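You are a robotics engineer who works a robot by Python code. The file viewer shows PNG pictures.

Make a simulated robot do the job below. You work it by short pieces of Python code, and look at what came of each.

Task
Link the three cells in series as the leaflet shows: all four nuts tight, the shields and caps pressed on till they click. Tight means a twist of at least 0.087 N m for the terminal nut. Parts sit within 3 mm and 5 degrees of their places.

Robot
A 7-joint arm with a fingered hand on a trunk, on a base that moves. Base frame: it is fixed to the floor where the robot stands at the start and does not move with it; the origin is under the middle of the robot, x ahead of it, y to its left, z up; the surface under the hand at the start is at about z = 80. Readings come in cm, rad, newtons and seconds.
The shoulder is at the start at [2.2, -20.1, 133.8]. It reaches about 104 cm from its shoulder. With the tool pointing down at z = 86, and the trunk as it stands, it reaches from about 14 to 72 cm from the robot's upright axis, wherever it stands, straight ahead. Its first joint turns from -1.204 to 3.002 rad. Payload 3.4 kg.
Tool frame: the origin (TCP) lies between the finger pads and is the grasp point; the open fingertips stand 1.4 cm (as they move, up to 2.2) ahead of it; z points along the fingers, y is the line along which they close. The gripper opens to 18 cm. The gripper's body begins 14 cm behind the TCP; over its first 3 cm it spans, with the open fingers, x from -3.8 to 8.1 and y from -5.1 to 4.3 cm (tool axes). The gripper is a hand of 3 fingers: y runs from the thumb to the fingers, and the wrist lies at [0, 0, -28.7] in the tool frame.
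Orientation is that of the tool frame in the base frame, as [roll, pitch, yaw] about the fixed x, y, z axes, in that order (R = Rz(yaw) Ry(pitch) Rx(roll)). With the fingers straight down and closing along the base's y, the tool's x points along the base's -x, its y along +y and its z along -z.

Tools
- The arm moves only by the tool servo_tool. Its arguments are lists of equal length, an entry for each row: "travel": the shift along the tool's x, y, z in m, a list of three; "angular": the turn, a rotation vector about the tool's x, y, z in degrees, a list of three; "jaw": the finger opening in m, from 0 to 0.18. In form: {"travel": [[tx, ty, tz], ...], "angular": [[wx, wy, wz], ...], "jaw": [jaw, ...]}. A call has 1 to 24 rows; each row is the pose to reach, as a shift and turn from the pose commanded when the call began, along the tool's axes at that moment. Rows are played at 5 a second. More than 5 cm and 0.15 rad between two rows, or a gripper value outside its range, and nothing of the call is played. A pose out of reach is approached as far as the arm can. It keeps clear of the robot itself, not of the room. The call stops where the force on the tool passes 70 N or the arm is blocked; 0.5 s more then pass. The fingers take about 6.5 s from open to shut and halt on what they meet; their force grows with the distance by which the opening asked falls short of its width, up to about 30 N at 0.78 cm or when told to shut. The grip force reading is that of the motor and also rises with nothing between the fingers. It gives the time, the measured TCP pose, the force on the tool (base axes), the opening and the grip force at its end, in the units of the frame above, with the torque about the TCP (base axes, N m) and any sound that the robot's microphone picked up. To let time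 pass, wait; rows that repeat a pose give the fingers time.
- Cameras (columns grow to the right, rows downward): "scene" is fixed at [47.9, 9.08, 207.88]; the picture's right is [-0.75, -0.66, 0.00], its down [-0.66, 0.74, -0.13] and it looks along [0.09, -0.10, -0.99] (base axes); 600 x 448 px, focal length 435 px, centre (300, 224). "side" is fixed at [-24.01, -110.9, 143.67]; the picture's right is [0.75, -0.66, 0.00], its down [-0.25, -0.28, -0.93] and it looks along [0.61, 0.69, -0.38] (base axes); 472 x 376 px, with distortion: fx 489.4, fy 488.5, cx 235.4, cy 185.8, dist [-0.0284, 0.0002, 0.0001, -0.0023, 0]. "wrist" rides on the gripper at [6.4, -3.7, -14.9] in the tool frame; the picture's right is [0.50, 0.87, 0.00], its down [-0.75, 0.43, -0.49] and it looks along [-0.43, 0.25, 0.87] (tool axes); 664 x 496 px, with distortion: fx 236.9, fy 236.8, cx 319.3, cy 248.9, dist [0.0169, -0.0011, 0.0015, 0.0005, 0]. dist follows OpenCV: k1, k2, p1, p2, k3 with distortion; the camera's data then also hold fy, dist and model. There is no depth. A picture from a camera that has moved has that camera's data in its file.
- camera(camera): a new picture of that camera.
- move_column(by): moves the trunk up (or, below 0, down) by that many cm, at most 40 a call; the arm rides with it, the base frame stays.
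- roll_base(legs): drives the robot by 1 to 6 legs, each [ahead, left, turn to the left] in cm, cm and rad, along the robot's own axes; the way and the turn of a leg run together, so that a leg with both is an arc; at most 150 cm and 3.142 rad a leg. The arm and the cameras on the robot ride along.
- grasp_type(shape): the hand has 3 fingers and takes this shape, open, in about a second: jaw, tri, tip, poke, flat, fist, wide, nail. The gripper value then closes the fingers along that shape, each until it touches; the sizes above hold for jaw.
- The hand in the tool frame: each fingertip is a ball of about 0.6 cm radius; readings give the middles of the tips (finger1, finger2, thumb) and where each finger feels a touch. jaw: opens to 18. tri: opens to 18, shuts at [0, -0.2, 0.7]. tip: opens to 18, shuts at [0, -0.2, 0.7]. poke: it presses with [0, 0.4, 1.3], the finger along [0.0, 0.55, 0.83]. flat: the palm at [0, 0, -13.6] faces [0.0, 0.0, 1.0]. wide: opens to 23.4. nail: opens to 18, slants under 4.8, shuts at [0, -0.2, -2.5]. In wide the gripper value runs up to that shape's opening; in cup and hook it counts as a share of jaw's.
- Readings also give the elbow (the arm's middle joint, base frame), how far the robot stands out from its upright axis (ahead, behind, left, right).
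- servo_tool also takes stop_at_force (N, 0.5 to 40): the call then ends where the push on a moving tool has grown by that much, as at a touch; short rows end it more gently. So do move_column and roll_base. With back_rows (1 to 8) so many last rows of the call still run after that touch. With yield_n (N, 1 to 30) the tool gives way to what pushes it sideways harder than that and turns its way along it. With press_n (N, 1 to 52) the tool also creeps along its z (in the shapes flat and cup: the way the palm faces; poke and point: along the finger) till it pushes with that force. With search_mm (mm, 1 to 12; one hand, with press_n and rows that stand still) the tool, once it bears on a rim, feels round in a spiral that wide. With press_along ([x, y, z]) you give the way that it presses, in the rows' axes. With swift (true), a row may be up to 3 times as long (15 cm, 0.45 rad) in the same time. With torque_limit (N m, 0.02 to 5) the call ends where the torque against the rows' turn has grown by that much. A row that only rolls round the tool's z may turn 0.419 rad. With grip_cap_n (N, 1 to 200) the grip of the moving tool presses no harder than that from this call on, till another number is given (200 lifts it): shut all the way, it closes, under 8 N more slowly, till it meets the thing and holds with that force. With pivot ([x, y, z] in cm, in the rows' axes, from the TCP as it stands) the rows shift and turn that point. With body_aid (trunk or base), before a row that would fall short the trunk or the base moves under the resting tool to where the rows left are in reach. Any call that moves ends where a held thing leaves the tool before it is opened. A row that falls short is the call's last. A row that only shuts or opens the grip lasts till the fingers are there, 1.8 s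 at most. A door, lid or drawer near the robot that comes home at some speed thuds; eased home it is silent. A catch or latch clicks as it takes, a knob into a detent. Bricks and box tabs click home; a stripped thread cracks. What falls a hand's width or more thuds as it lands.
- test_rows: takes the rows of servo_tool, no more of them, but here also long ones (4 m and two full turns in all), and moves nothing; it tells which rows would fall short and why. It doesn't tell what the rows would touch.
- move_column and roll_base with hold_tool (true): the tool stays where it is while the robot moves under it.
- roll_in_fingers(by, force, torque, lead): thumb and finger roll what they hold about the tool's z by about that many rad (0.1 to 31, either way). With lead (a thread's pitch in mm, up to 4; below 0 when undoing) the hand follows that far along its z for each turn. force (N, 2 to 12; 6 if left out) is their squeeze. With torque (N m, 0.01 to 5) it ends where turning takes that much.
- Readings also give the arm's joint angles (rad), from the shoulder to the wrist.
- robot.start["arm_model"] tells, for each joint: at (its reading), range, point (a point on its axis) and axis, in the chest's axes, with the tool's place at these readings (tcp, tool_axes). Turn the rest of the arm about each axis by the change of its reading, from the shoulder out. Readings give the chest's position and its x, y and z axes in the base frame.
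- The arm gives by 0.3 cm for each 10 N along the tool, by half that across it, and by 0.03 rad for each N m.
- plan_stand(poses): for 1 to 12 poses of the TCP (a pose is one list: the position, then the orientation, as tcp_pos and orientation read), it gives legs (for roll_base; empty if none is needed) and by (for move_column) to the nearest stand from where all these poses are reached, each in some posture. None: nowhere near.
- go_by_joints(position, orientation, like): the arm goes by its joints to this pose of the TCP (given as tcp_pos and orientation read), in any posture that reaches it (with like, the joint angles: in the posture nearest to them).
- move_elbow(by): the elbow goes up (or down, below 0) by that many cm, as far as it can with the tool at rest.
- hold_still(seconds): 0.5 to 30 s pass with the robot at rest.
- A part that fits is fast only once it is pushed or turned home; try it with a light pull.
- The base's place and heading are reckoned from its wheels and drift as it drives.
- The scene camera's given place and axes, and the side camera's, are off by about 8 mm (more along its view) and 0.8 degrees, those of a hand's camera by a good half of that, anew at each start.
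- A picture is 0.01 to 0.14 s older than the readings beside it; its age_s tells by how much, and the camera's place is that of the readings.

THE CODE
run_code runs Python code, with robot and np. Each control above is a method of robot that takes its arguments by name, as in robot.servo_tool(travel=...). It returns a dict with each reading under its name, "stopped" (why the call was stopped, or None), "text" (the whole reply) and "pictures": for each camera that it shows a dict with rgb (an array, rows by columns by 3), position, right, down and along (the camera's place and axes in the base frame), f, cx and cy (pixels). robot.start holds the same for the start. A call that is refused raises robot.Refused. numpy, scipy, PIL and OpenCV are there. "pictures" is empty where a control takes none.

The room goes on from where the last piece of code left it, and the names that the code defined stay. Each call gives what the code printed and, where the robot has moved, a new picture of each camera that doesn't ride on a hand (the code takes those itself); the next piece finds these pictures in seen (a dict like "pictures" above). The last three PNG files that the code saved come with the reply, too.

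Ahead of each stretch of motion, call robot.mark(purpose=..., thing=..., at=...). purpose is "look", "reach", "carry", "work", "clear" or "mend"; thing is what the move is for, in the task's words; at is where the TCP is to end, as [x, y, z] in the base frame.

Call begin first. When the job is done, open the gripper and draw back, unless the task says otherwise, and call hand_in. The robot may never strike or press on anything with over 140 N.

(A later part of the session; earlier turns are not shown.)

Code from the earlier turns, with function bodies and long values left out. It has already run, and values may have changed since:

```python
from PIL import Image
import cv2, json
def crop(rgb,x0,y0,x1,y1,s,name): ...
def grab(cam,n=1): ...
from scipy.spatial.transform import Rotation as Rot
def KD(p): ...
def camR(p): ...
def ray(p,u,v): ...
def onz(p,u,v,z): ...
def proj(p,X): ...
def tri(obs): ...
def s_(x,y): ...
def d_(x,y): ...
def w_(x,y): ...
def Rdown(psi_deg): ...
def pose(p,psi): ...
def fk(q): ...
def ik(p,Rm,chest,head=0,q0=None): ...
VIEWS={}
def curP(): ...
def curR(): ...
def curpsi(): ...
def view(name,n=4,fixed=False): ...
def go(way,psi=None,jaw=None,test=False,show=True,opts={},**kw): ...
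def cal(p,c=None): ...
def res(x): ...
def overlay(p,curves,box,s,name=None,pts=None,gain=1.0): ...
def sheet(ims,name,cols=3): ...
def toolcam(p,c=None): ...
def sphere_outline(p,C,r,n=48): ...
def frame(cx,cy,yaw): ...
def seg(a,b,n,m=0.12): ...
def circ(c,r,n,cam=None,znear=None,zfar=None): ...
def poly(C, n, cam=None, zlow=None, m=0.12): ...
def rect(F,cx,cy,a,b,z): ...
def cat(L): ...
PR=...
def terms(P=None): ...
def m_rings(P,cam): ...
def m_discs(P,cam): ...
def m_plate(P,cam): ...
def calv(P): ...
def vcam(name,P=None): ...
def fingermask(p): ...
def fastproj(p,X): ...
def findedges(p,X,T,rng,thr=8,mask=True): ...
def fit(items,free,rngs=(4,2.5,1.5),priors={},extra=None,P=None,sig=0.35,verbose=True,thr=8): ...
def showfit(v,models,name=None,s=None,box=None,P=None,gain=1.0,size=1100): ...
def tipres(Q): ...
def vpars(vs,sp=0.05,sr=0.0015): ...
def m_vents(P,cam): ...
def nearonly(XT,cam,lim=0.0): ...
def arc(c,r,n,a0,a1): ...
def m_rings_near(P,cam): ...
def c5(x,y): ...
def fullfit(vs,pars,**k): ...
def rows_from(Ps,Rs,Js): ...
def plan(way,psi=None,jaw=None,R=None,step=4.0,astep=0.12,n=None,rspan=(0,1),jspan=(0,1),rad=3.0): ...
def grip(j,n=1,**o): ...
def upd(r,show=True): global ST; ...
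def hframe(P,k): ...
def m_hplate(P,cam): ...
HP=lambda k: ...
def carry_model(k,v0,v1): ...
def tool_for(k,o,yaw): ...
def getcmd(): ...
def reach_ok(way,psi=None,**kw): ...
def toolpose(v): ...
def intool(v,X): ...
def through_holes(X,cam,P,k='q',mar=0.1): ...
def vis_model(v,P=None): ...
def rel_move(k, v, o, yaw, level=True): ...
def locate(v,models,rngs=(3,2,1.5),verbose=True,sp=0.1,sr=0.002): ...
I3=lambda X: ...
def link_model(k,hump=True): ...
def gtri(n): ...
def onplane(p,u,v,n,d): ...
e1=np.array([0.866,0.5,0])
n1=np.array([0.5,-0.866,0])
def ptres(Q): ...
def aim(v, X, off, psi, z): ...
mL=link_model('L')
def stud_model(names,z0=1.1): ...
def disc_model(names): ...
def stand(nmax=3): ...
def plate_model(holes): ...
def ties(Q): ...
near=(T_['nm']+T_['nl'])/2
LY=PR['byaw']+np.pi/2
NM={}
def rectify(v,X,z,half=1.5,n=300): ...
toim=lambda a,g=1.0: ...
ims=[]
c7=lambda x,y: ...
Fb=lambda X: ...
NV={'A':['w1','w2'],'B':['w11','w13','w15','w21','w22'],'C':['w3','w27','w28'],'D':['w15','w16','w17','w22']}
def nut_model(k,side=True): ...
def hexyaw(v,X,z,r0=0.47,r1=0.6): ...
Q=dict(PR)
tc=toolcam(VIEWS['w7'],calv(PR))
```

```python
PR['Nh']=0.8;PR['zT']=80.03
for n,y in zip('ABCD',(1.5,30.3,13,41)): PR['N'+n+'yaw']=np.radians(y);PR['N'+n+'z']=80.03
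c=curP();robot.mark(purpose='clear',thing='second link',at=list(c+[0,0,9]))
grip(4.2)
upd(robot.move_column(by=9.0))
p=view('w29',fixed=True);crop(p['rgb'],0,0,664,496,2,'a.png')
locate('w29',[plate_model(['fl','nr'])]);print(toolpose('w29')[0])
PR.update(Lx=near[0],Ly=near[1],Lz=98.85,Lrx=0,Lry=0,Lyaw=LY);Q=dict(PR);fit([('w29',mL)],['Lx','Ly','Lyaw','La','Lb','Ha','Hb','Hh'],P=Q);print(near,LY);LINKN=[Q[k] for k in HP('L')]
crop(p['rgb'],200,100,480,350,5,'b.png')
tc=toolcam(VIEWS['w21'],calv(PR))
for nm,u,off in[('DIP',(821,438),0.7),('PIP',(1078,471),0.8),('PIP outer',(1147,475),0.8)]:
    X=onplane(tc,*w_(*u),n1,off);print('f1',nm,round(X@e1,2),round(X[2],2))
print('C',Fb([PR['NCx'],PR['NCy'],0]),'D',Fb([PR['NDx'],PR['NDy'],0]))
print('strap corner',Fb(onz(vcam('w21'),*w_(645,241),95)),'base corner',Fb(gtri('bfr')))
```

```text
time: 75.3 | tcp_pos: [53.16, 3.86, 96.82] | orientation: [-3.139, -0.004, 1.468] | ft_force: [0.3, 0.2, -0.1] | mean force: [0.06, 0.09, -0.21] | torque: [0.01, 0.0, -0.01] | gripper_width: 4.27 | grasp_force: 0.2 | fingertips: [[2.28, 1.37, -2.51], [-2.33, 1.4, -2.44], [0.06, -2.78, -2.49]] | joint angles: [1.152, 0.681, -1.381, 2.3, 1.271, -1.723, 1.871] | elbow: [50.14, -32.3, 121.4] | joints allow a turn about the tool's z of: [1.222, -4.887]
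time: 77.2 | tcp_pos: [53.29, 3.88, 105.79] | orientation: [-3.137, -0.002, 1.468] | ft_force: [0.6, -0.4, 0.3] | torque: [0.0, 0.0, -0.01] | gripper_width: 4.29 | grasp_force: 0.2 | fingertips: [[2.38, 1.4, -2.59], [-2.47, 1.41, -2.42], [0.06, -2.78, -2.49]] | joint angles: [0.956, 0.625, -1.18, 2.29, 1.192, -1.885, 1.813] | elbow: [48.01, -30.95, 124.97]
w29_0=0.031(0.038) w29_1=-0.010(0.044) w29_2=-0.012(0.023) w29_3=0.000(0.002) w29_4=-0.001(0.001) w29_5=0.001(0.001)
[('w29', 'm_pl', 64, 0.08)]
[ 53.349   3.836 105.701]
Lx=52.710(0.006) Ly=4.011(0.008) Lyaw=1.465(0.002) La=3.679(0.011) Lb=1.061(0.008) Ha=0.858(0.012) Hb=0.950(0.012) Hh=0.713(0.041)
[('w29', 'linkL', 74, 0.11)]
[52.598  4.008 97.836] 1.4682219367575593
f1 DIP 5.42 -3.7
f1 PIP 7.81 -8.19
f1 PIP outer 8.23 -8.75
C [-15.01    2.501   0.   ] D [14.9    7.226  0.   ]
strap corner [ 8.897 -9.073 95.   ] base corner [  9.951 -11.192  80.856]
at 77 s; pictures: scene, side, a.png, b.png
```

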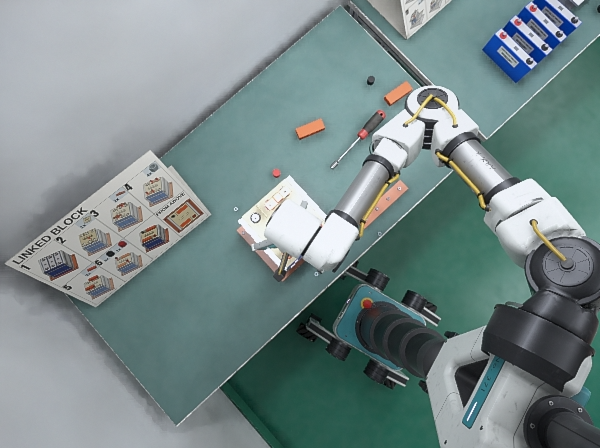

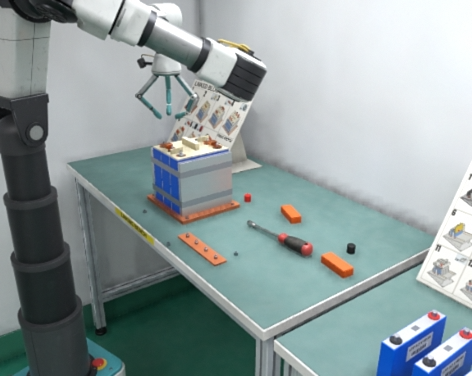

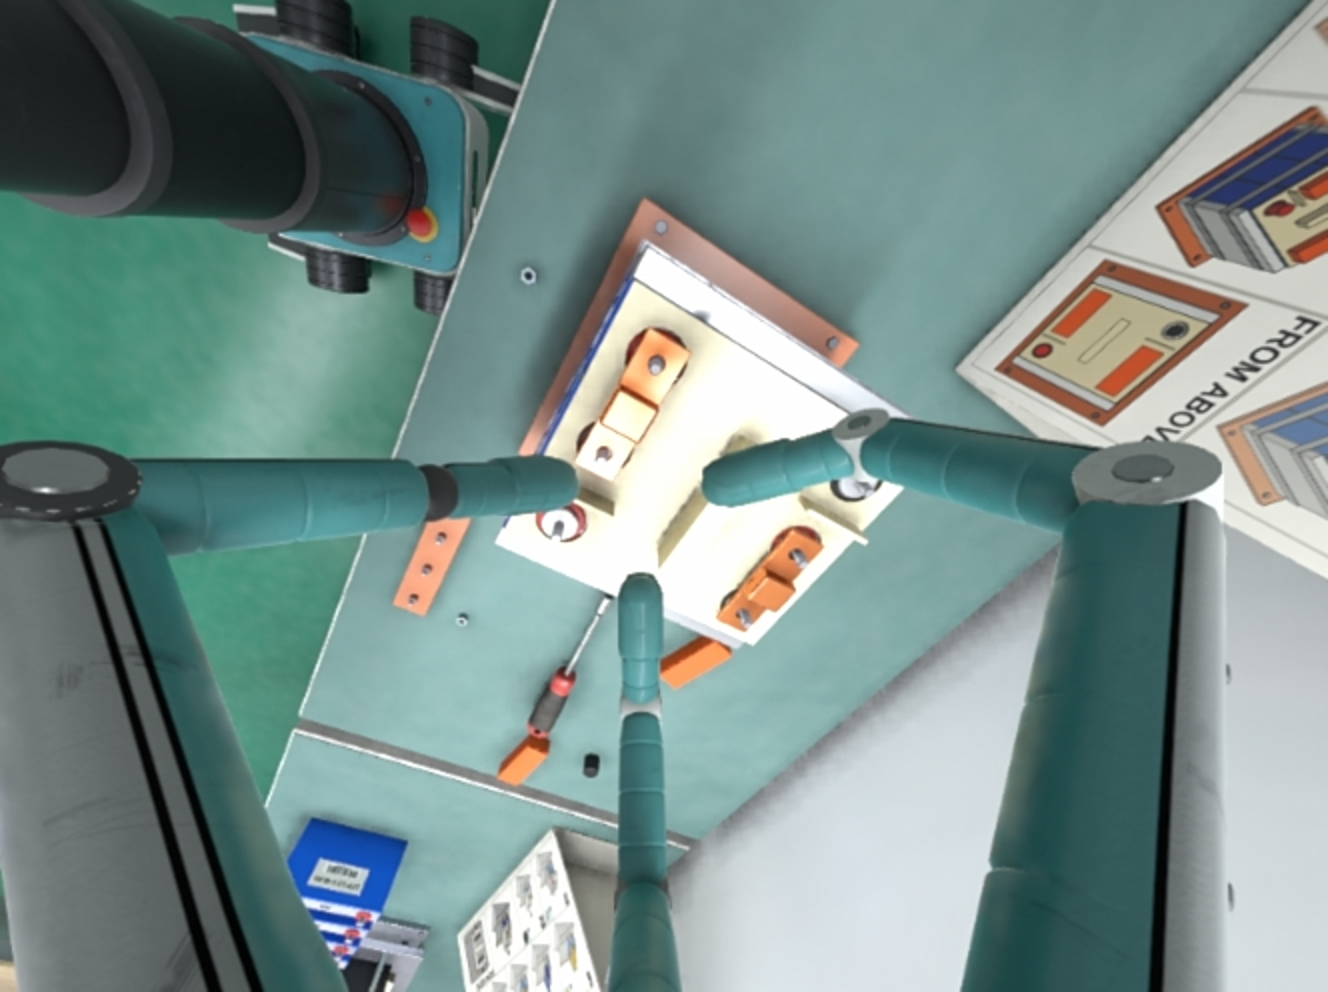

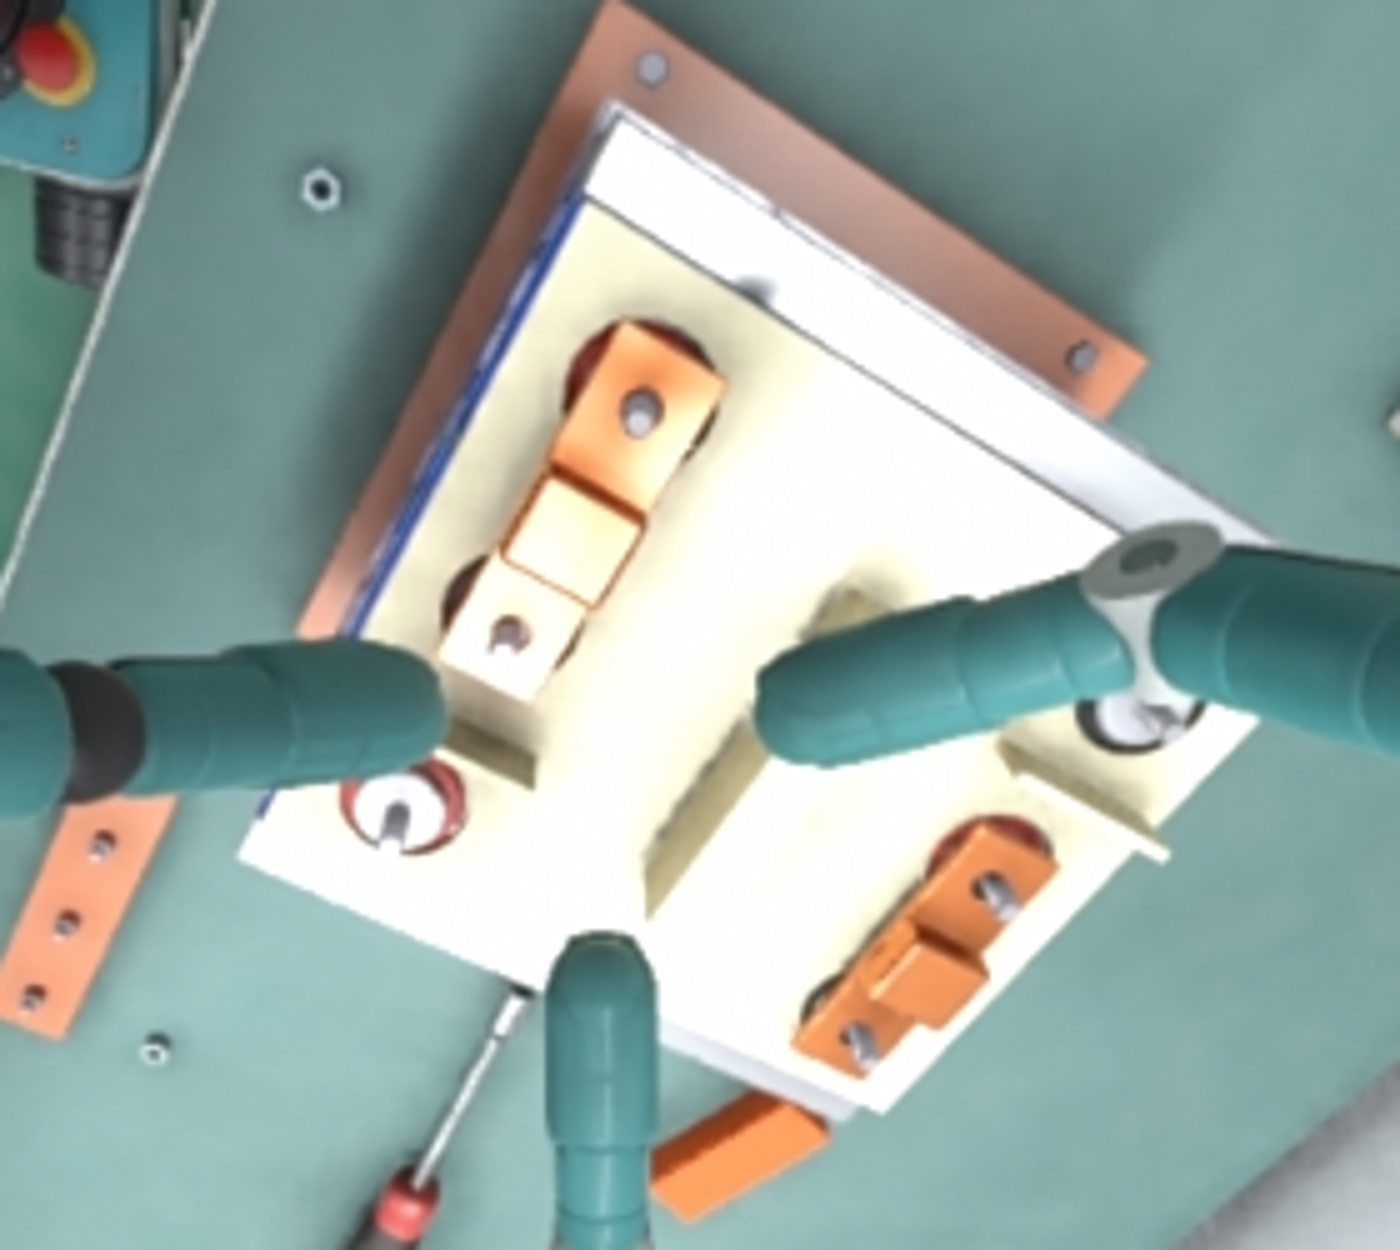

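```python
nut='C';X=np.array([PR['NCx'],PR['NCy'],81.0]);psi=-93.0
way=[[X[0]-1.2,X[1]+0.5,102],X+[-0.9,0.1,6],X+[-0.2,0,0]]
assert reach_ok(way+[X-[0,0,3]],psi,rad=7)
robot.mark(purpose='reach',thing='first nut',at=[X[0],X[1],78.25])
go(way,psi,2.2,rad=7,step=3.2,jspan=(0,0.45))
p=view('w30',fixed=True);crop(p['rgb'],0,0,664,496,2,'a.png')
def see_nut(v,n,img='b.png'):
    k='N'+n;Q=dict(PR);Q['Nr']=0.51
    fit([(v,NM[n])],[k+'x',k+'y',k+'yaw'],P=Q,rngs=(3.5,2,1.3),thr=5)
    print('in tool',intool(v,[Q[k+'x'],Q[k+'y'],Q[k+'z']]),'yaw',np.degrees(Q[k+'yaw']),hexyaw(v,[Q[k+'x'],Q[k+'y']],Q[k+'z']+0.8))
    u=proj(vcam(v),[Q[k+'x'],Q[k+'y'],Q[k+'z']+0.5])[0];showfit(v,[NM[n]],img,P=Q,box=(u[0]-35,u[1]-30,u[0]+35,u[1]+40),s=14,gain=1.3);return Q
Q=see_nut('w30','C');crop(p['side']['rgb'],90,90,250,230,7,'c.png')
```

```text
time: 80.1 | tcp_pos: [43.61, 4.94, 80.89] | orientation: [-3.139, -0.002, 1.52] | ft_force: [-0.4, -0.3, -0.2] | torque: [-0.01, 0.02, 0.0] | gripper_width: 2.26 | grasp_force: 0.0 | fingertips: [[1.46, 1.0, -2.48], [-1.52, 0.93, -2.52], [0.02, -1.69, -2.47]] | joint angles: [0.737, 0.586, -1.703, 2.059, 0.667, -1.424, 1.848] | elbow: [42.57, -30.71, 117.28] | joints allow a turn about the tool's z of: [2.269, -5.411]
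NCx=43.702(0.008) NCy=5.107(0.007) NCyaw=0.229(0.057)
[('w30', 'nutNC', 40, 0.23)]
in tool [0.161 0.153 0.861] yaw 13.132607658417198 (np.float64(14.0), np.float64(12.6))
at 80 s; pictures: scene, side, a.png, b.png, c.png
```

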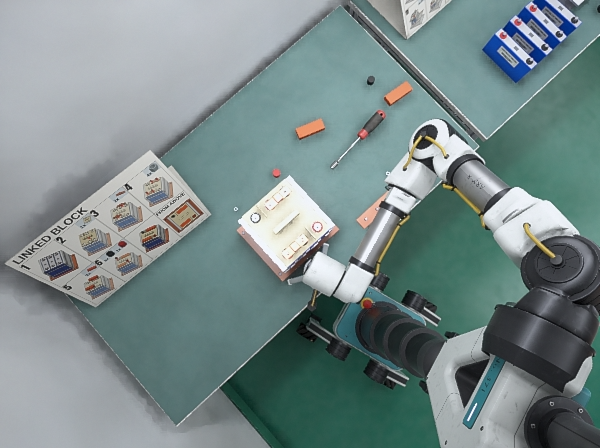

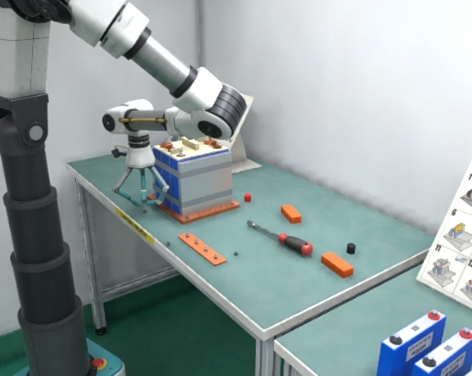

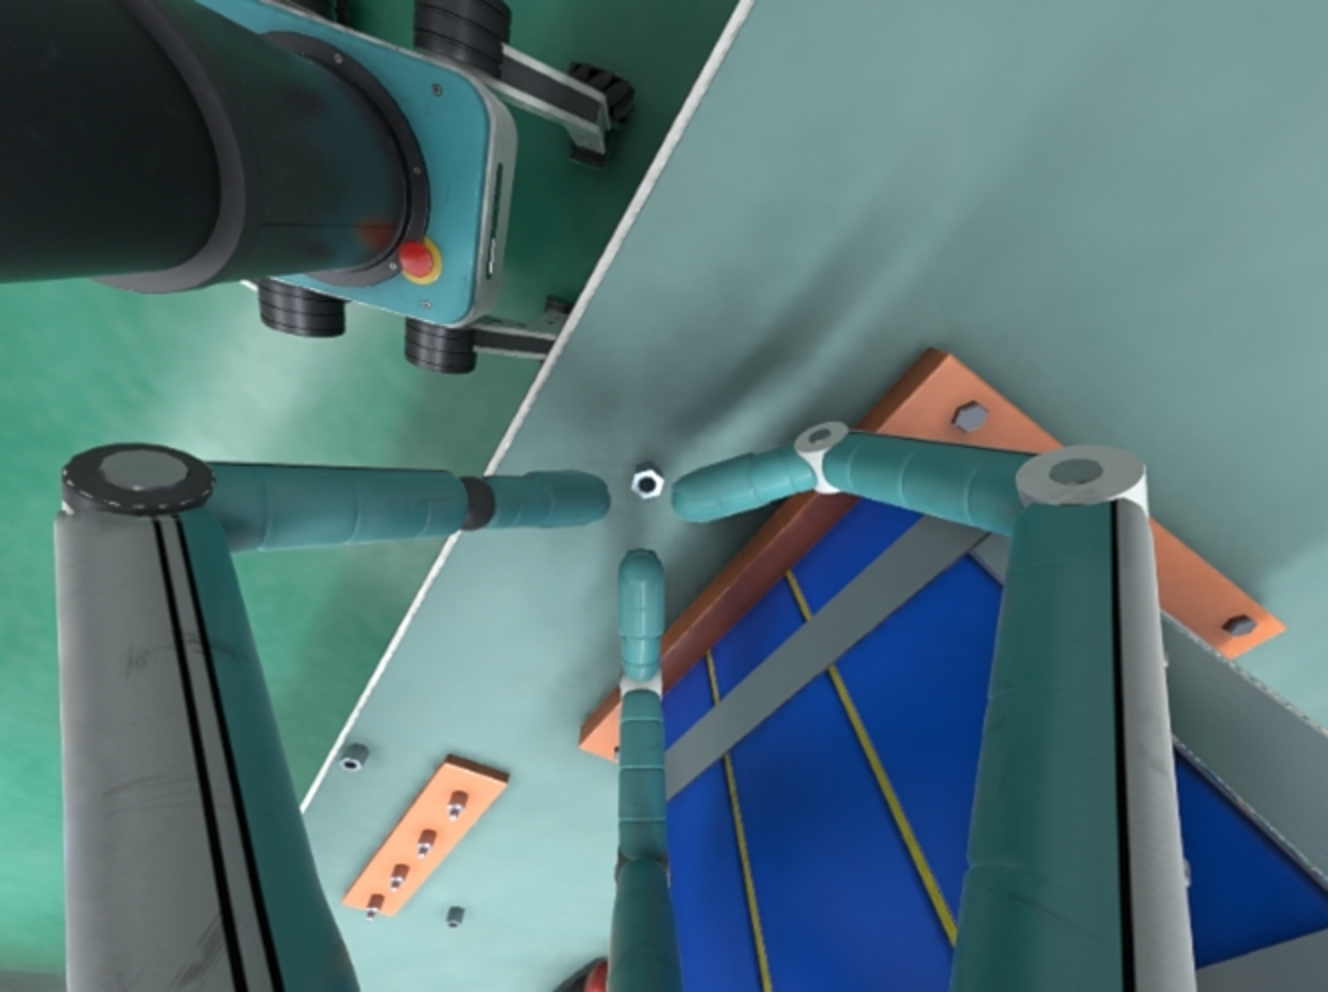

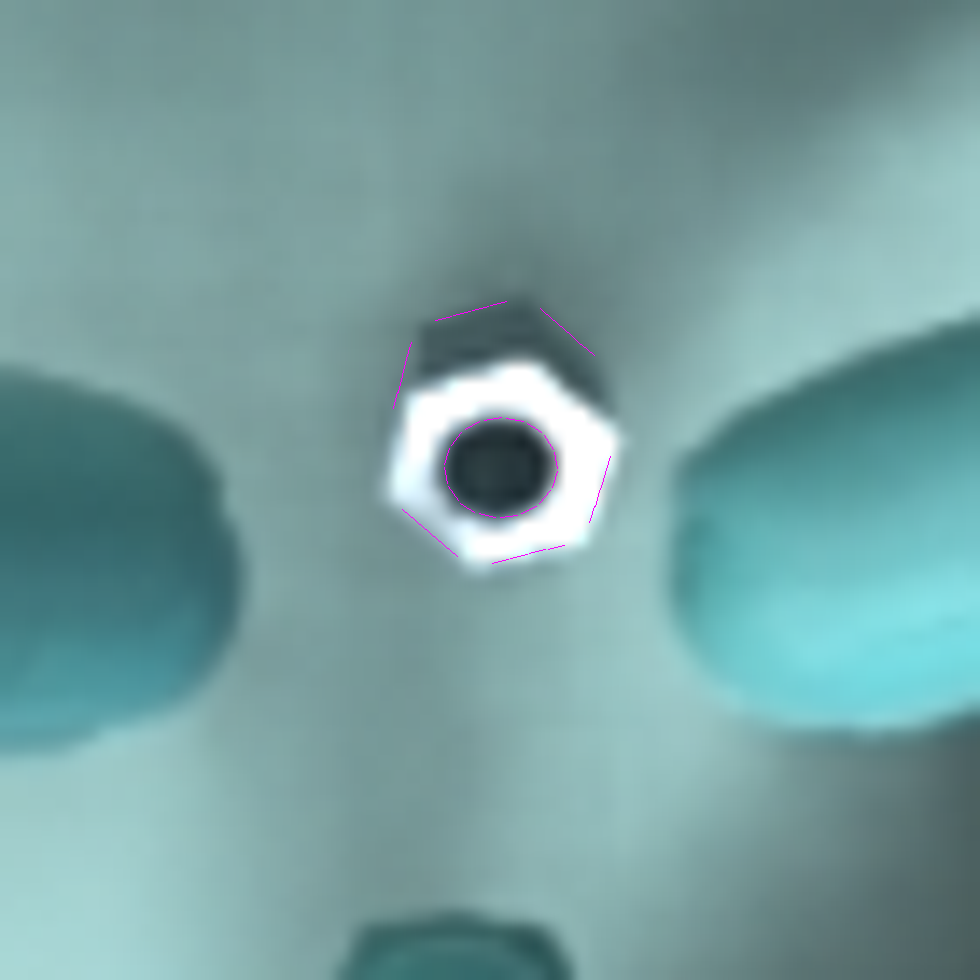

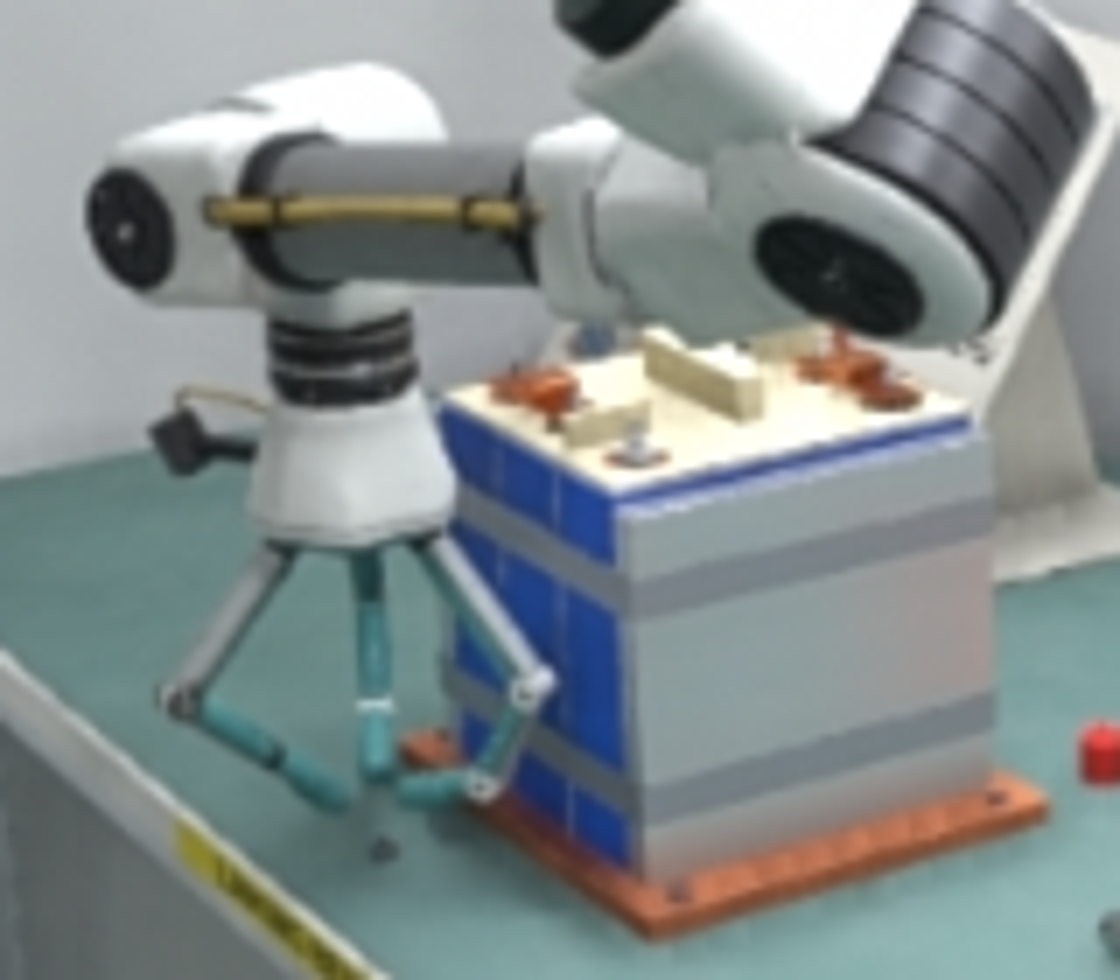

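```python
tg=aim('w30',[Q['NCx'],Q['NCy']],[0,0],psi,78.4)
go([tg+[0,0,1.2],tg],psi,step=1.0)
assert stand()
p=view('w31');Q=see_nut('w31','C','a.png')
grip(0,n=2,press_n=3,grip_cap_n=5)
p=view('w32');Q=see_nut('w32','C','b.png')
```

```text
time: 81.4 | tcp_pos: [43.6, 4.98, 78.64] | orientation: [-3.139, -0.002, 1.52] | ft_force: [-0.1, 0.6, 0.3] | torque: [0.0, -0.05, -0.02] | gripper_width: 2.26 | grasp_force: 0.0 | fingertips: [[1.46, 1.0, -2.48], [-1.52, 0.93, -2.52], [0.02, -1.69, -2.47]] | joint angles: [0.712, 0.569, -1.712, 1.995, 0.644, -1.382, 1.831] | elbow: [42.26, -30.13, 116.53] | joints allow a turn about the tool's z of: [2.269, -5.411]
time: 82.5 | tcp_pos: [43.68, 5.05, 78.19] | orientation: [-3.139, -0.002, 1.52] | ft_force: [0.0, 0.3, 0.7] | mean force: [0.31, 0.33, 0.04] | torque: [0.02, 0.01, -0.01] | gripper_width: 2.26 | grasp_force: 0.0 | fingertips: [[1.46, 1.0, -2.48], [-1.52, 0.93, -2.52], [0.02, -1.69, -2.47]] | touch: [-, -, [-0.11, -1.55, -1.75]] | joint angles: [0.707, 0.565, -1.712, 1.983, 0.639, -1.374, 1.829] | elbow: [42.08, -30.18, 116.6] | joints allow a turn about the tool's z of: [2.269, -5.411]
time: 83.3 | tcp_pos: [43.66, 5.04, 78.16] | orientation: [-3.139, -0.002, 1.52] | ft_force: [-0.1, 0.3, 2.8] | mean force: [-0.08, 0.05, 2.37] | torque: [0.0, 0.07, 0.02] | gripper_width: 2.23 | grasp_force: 0.0 | fingertips: [[1.46, 1.0, -2.48], [-1.55, 0.85, -2.34], [0.02, -1.69, -2.47]] | touch: [-, -, [-0.03, -1.55, -1.78]] | joint angles: [0.707, 0.565, -1.712, 1.983, 0.641, -1.374, 1.827] | elbow: [42.08, -30.18, 116.6] | joints allow a turn about the tool's z of: [2.269, -5.411]
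NCx=43.860(0.008) NCy=4.998(0.008) NCyaw=0.280(0.067)
[('w31', 'nutNC', 33, 0.35)]
in tool [-0.088  0.075 -1.812] yaw 16.020677584142298 (np.float64(12.2), np.float64(15.3))
time: 84.6 | tcp_pos: [43.55, 4.99, 78.19] | orientation: [-3.139, -0.002, 1.52] | ft_force: [0.1, 0.2, 0.6] | mean force: [-0.61, -0.01, 1.97] | torque: [0.01, -0.05, -0.02] | gripper_width: 0.76 | grasp_force: 5.2 | fingertips: [[0.93, 0.53, -2.59], [-0.68, 0.44, -2.51], [-0.01, -1.06, -2.7]] | touch: [[0.51, 0.31, -2.5], [-0.45, 0.2, -2.55], [0.08, -0.64, -2.56]] | joint angles: [0.705, 0.565, -1.712, 1.983, 0.639, -1.374, 1.827] | elbow: [41.98, -30.09, 116.58] | joints allow a turn about the tool's z of: [2.269, -5.411]
NCx=43.079(0.000) NCy=5.072(0.000) NCyaw=231157.685(0.000)
[('w32', 'nutNC', 0, None)]
in tool [-0.001 -0.723 -1.844] yaw 13244359.743077576 (np.float64(1.6), np.float64(8.5))
at 85 s; pictures: scene, side, a.png, b.png
```

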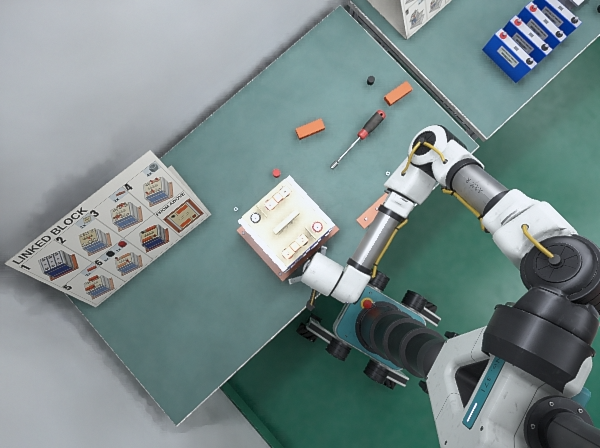

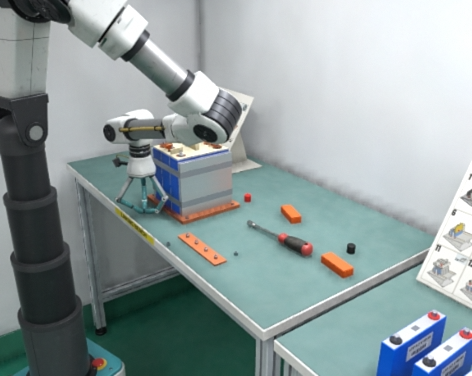

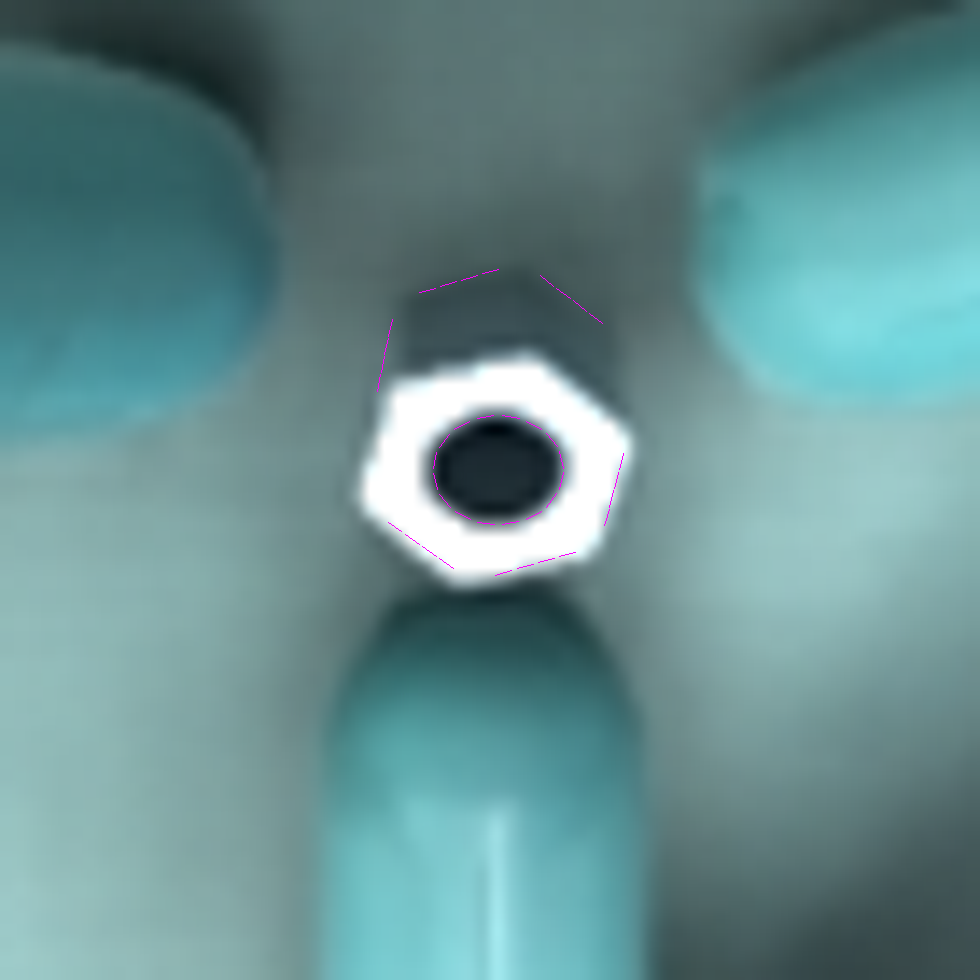

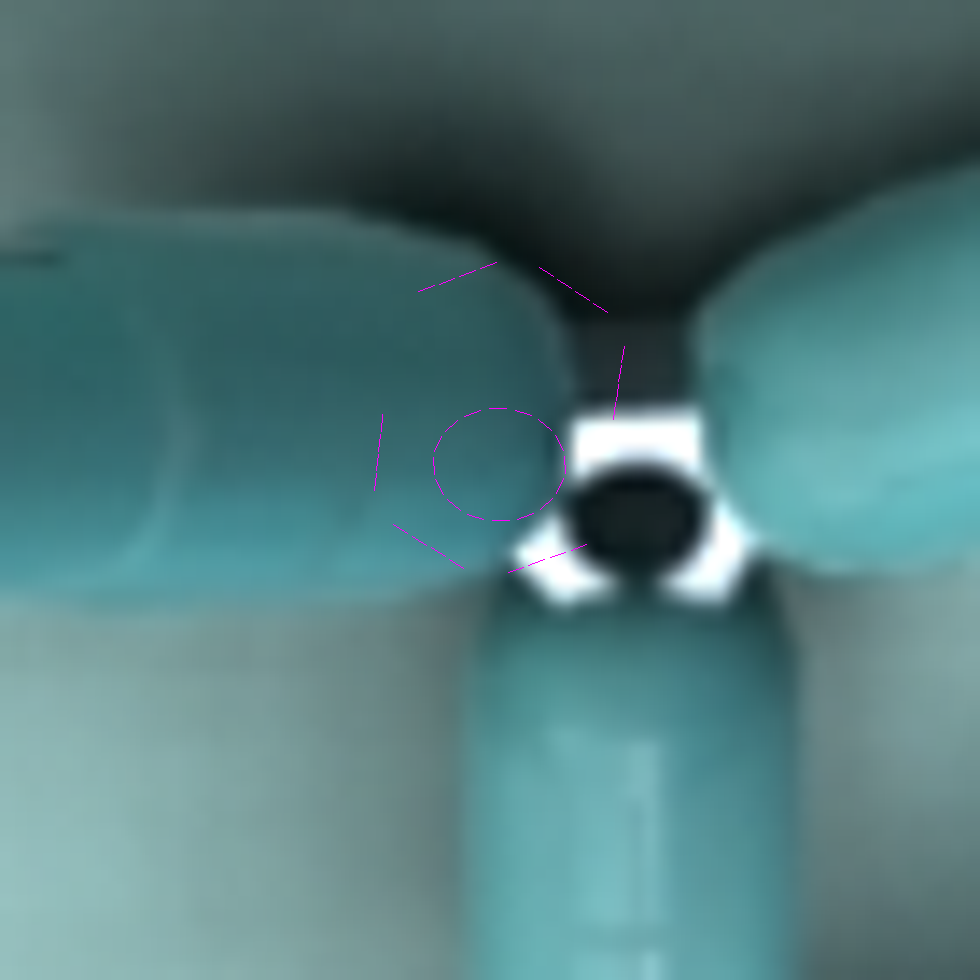

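```python
T_=terms();S=T_['nl']
robot.mark(purpose='carry',thing='first nut',at=[S[0],S[1],98.0])
go([curP()+[0,0,2.6]],step=0.75)
p=view('w33')
def nutcrop(v,s=12,g=1.2,box=(292,232,348,288)): return overlay(VIEWS[v],[],box,s,gain=g)
def held_overlay(v,x=0,y=0,zb=-1.83,s=12,g=1.2,box=(292,232,348,288),extra=[]):
    tc=toolcam(VIEWS[v],calv(PR));a=np.radians(np.arange(7)*60);t=np.linspace(0,2*np.pi,30)
    cv=[proj(tc,np.c_[x+0.577*np.cos(a),y+0.577*np.sin(a),np.full(7,z)]) for z in(zb,zb-0.8)]+[proj(tc,np.c_[x+0.29*np.cos(t),y+0.29*np.sin(t),np.full(30,zb-0.8)])]
    return overlay(tc,cv+extra,box,s,gain=g)
sheet([held_overlay('w32'),held_overlay('w33'),nutcrop('w32',g=2.5),nutcrop('w33',g=2.5)],'a.png',2)
```

```text
time: 86.1 | tcp_pos: [43.63, 5.18, 80.74] | orientation: [-3.141, -0.002, 1.52] | ft_force: [-0.4, 0.0, 0.3] | torque: [0.03, -0.01, -0.05] | gripper_width: 0.79 | grasp_force: 4.9 | fingertips: [[0.93, 0.53, -2.59], [-0.68, 0.44, -2.51], [-0.01, -1.06, -2.7]] | touch: [[0.47, 0.33, -2.5], [-0.43, 0.19, -2.47], [0.04, -0.56, -2.64]] | joint angles: [0.724, 0.581, -1.691, 2.049, 0.661, -1.426, 1.84] | elbow: [42.42, -30.31, 117.08] | joints allow a turn about the tool's z of: [2.269, -5.411]
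at 86 s; pictures: scene, side, a.png
```

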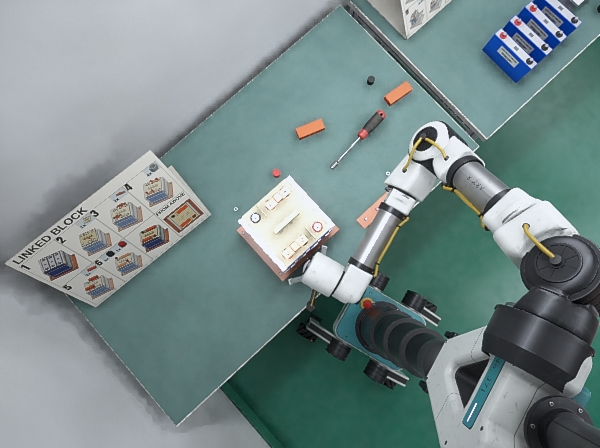

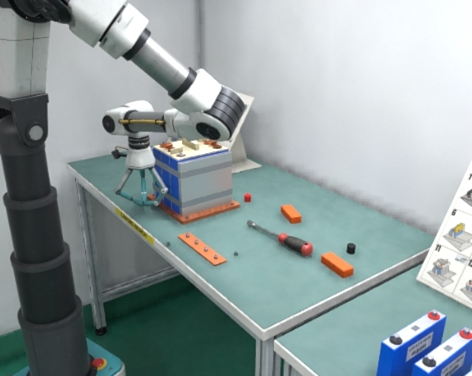

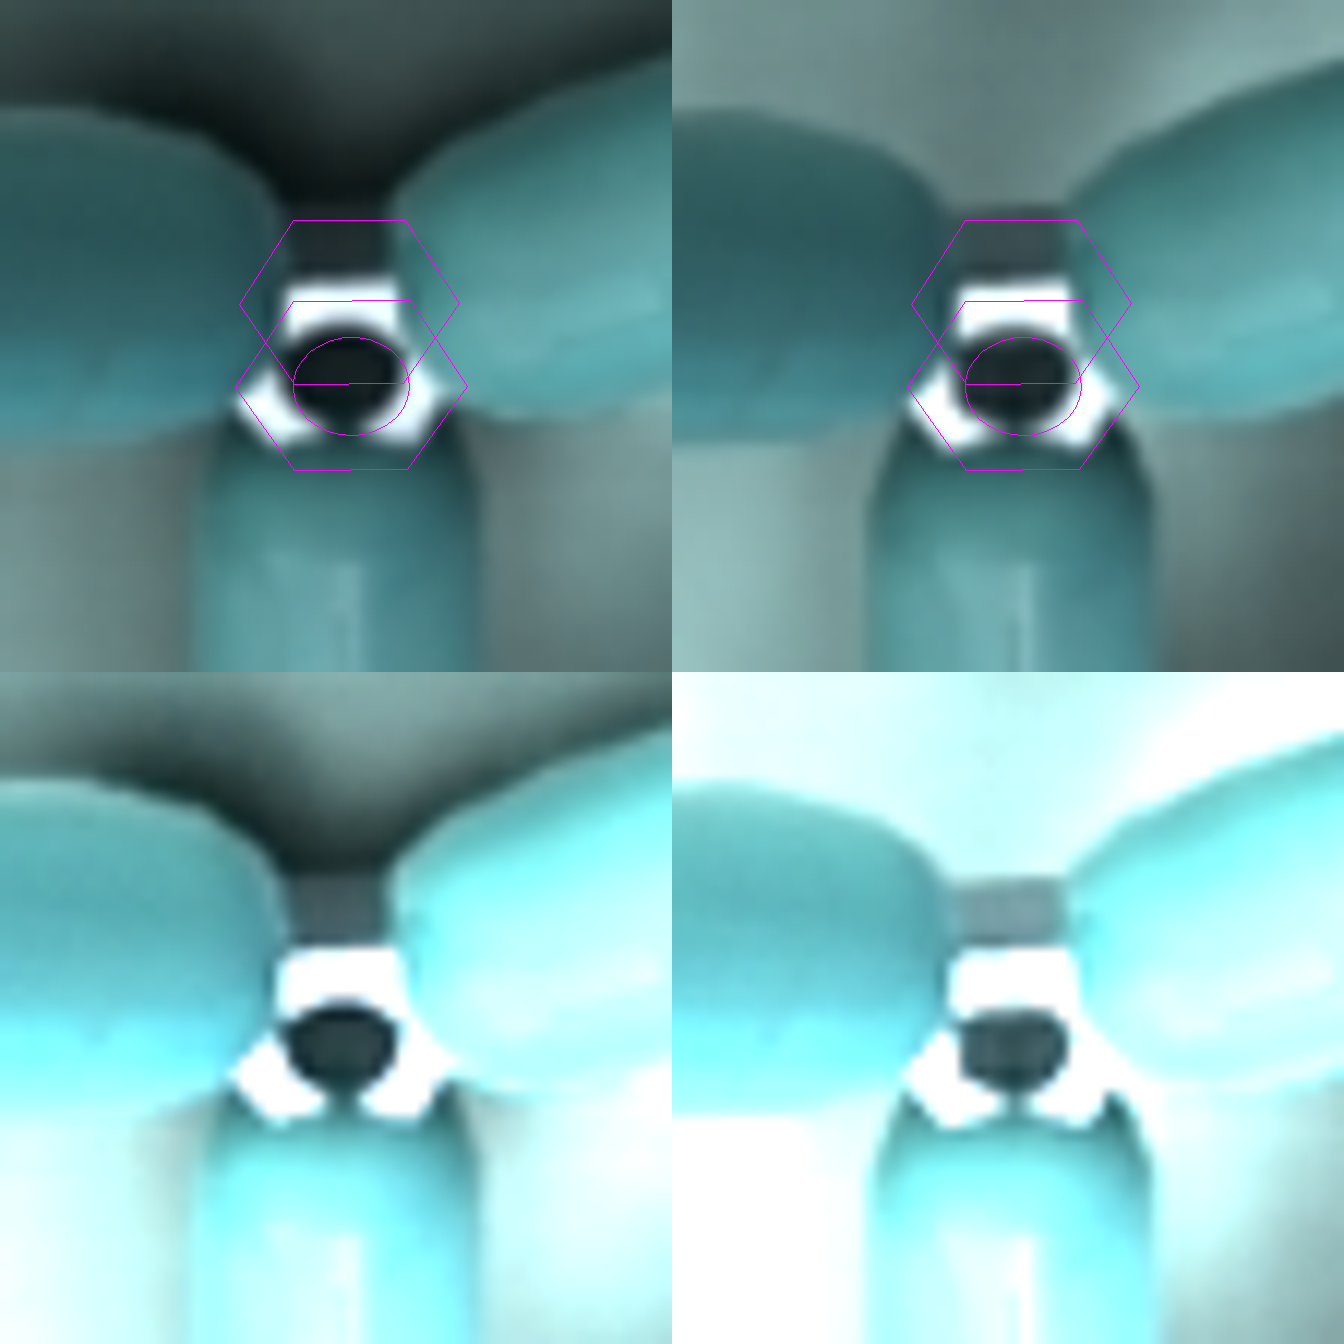

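```python
psi=-65.9;c=curP()
tp=np.array([S[0],S[1],98.65])-Rdown(psi).apply([0.04,-0.085,0])
way=[[c[0]-0.8,c[1]+0.3,100.5],tp+[-1.5,0,1.4],tp]
assert reach_ok(way,psi,rad=4,step=3.2,rspan=(0.6,0.97))
go(way,psi,rad=4,step=3.2,rspan=(0.6,0.97),astep=0.13)
p=view('w34',fixed=True);crop(p['rgb'],0,0,664,496,2,'a.png')
locate('w34',[plate_model(['fl','nr'])]);o,Rt=toolpose('w34');print(o,Rot.from_matrix(Rt).as_euler('xyz'),'stud top in tool',intool('w34',S+[0,0,PR['sh']]))
def studcurves(v,n):
    S=terms()[n];c=vcam(v);return [proj(c,np.r_[circ(S+[0,0,z],r,24)[0],circ(S+[0,0,z],r,24)[0][:1]]) for z,r in((1.02,0.3),(PR['sh'],0.25))]
sheet([held_overlay('w34',0.04,-0.085,extra=studcurves('w34','nl'),box=(292,222,348,278)),nutcrop('w34',box=(292,222,348,278))],'b.png',2)
showfit('w34',[plate_model(['fl','nr'])],'c.png')
```

```text
time: 89.1 | tcp_pos: [53.04, 6.43, 98.82] | orientation: [3.14, 0.002, 1.989] | ft_force: [-0.1, -0.3, -1.1] | torque: [-0.04, -0.04, 0.03] | gripper_width: 0.79 | grasp_force: 5.1 | fingertips: [[0.93, 0.53, -2.59], [-0.68, 0.44, -2.51], [-0.01, -1.06, -2.7]] | touch: [[0.5, 0.24, -2.53], [-0.37, 0.29, -2.44], [-0.03, -0.44, -2.5]] | joint angles: [1.056, 0.607, -1.484, 2.194, 1.101, -1.644, 1.332] | elbow: [49.29, -29.99, 126.74] | joints allow a turn about the tool's z of: [1.92, -4.538]
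w34_0=-0.002(0.027) w34_1=-0.103(0.026) w34_2=-0.049(0.018) w34_3=-0.000(0.001) w34_4=-0.001(0.001) w34_5=0.001(0.001)
[('w34', 'm_pl', 95, 0.08)]
[53.051  6.373 98.847] [3.139 0.002 1.989] stud top in tool [ 0.19  -0.128 -1.016]
at 89 s; pictures: scene, side, a.png, b.png, c.png
```

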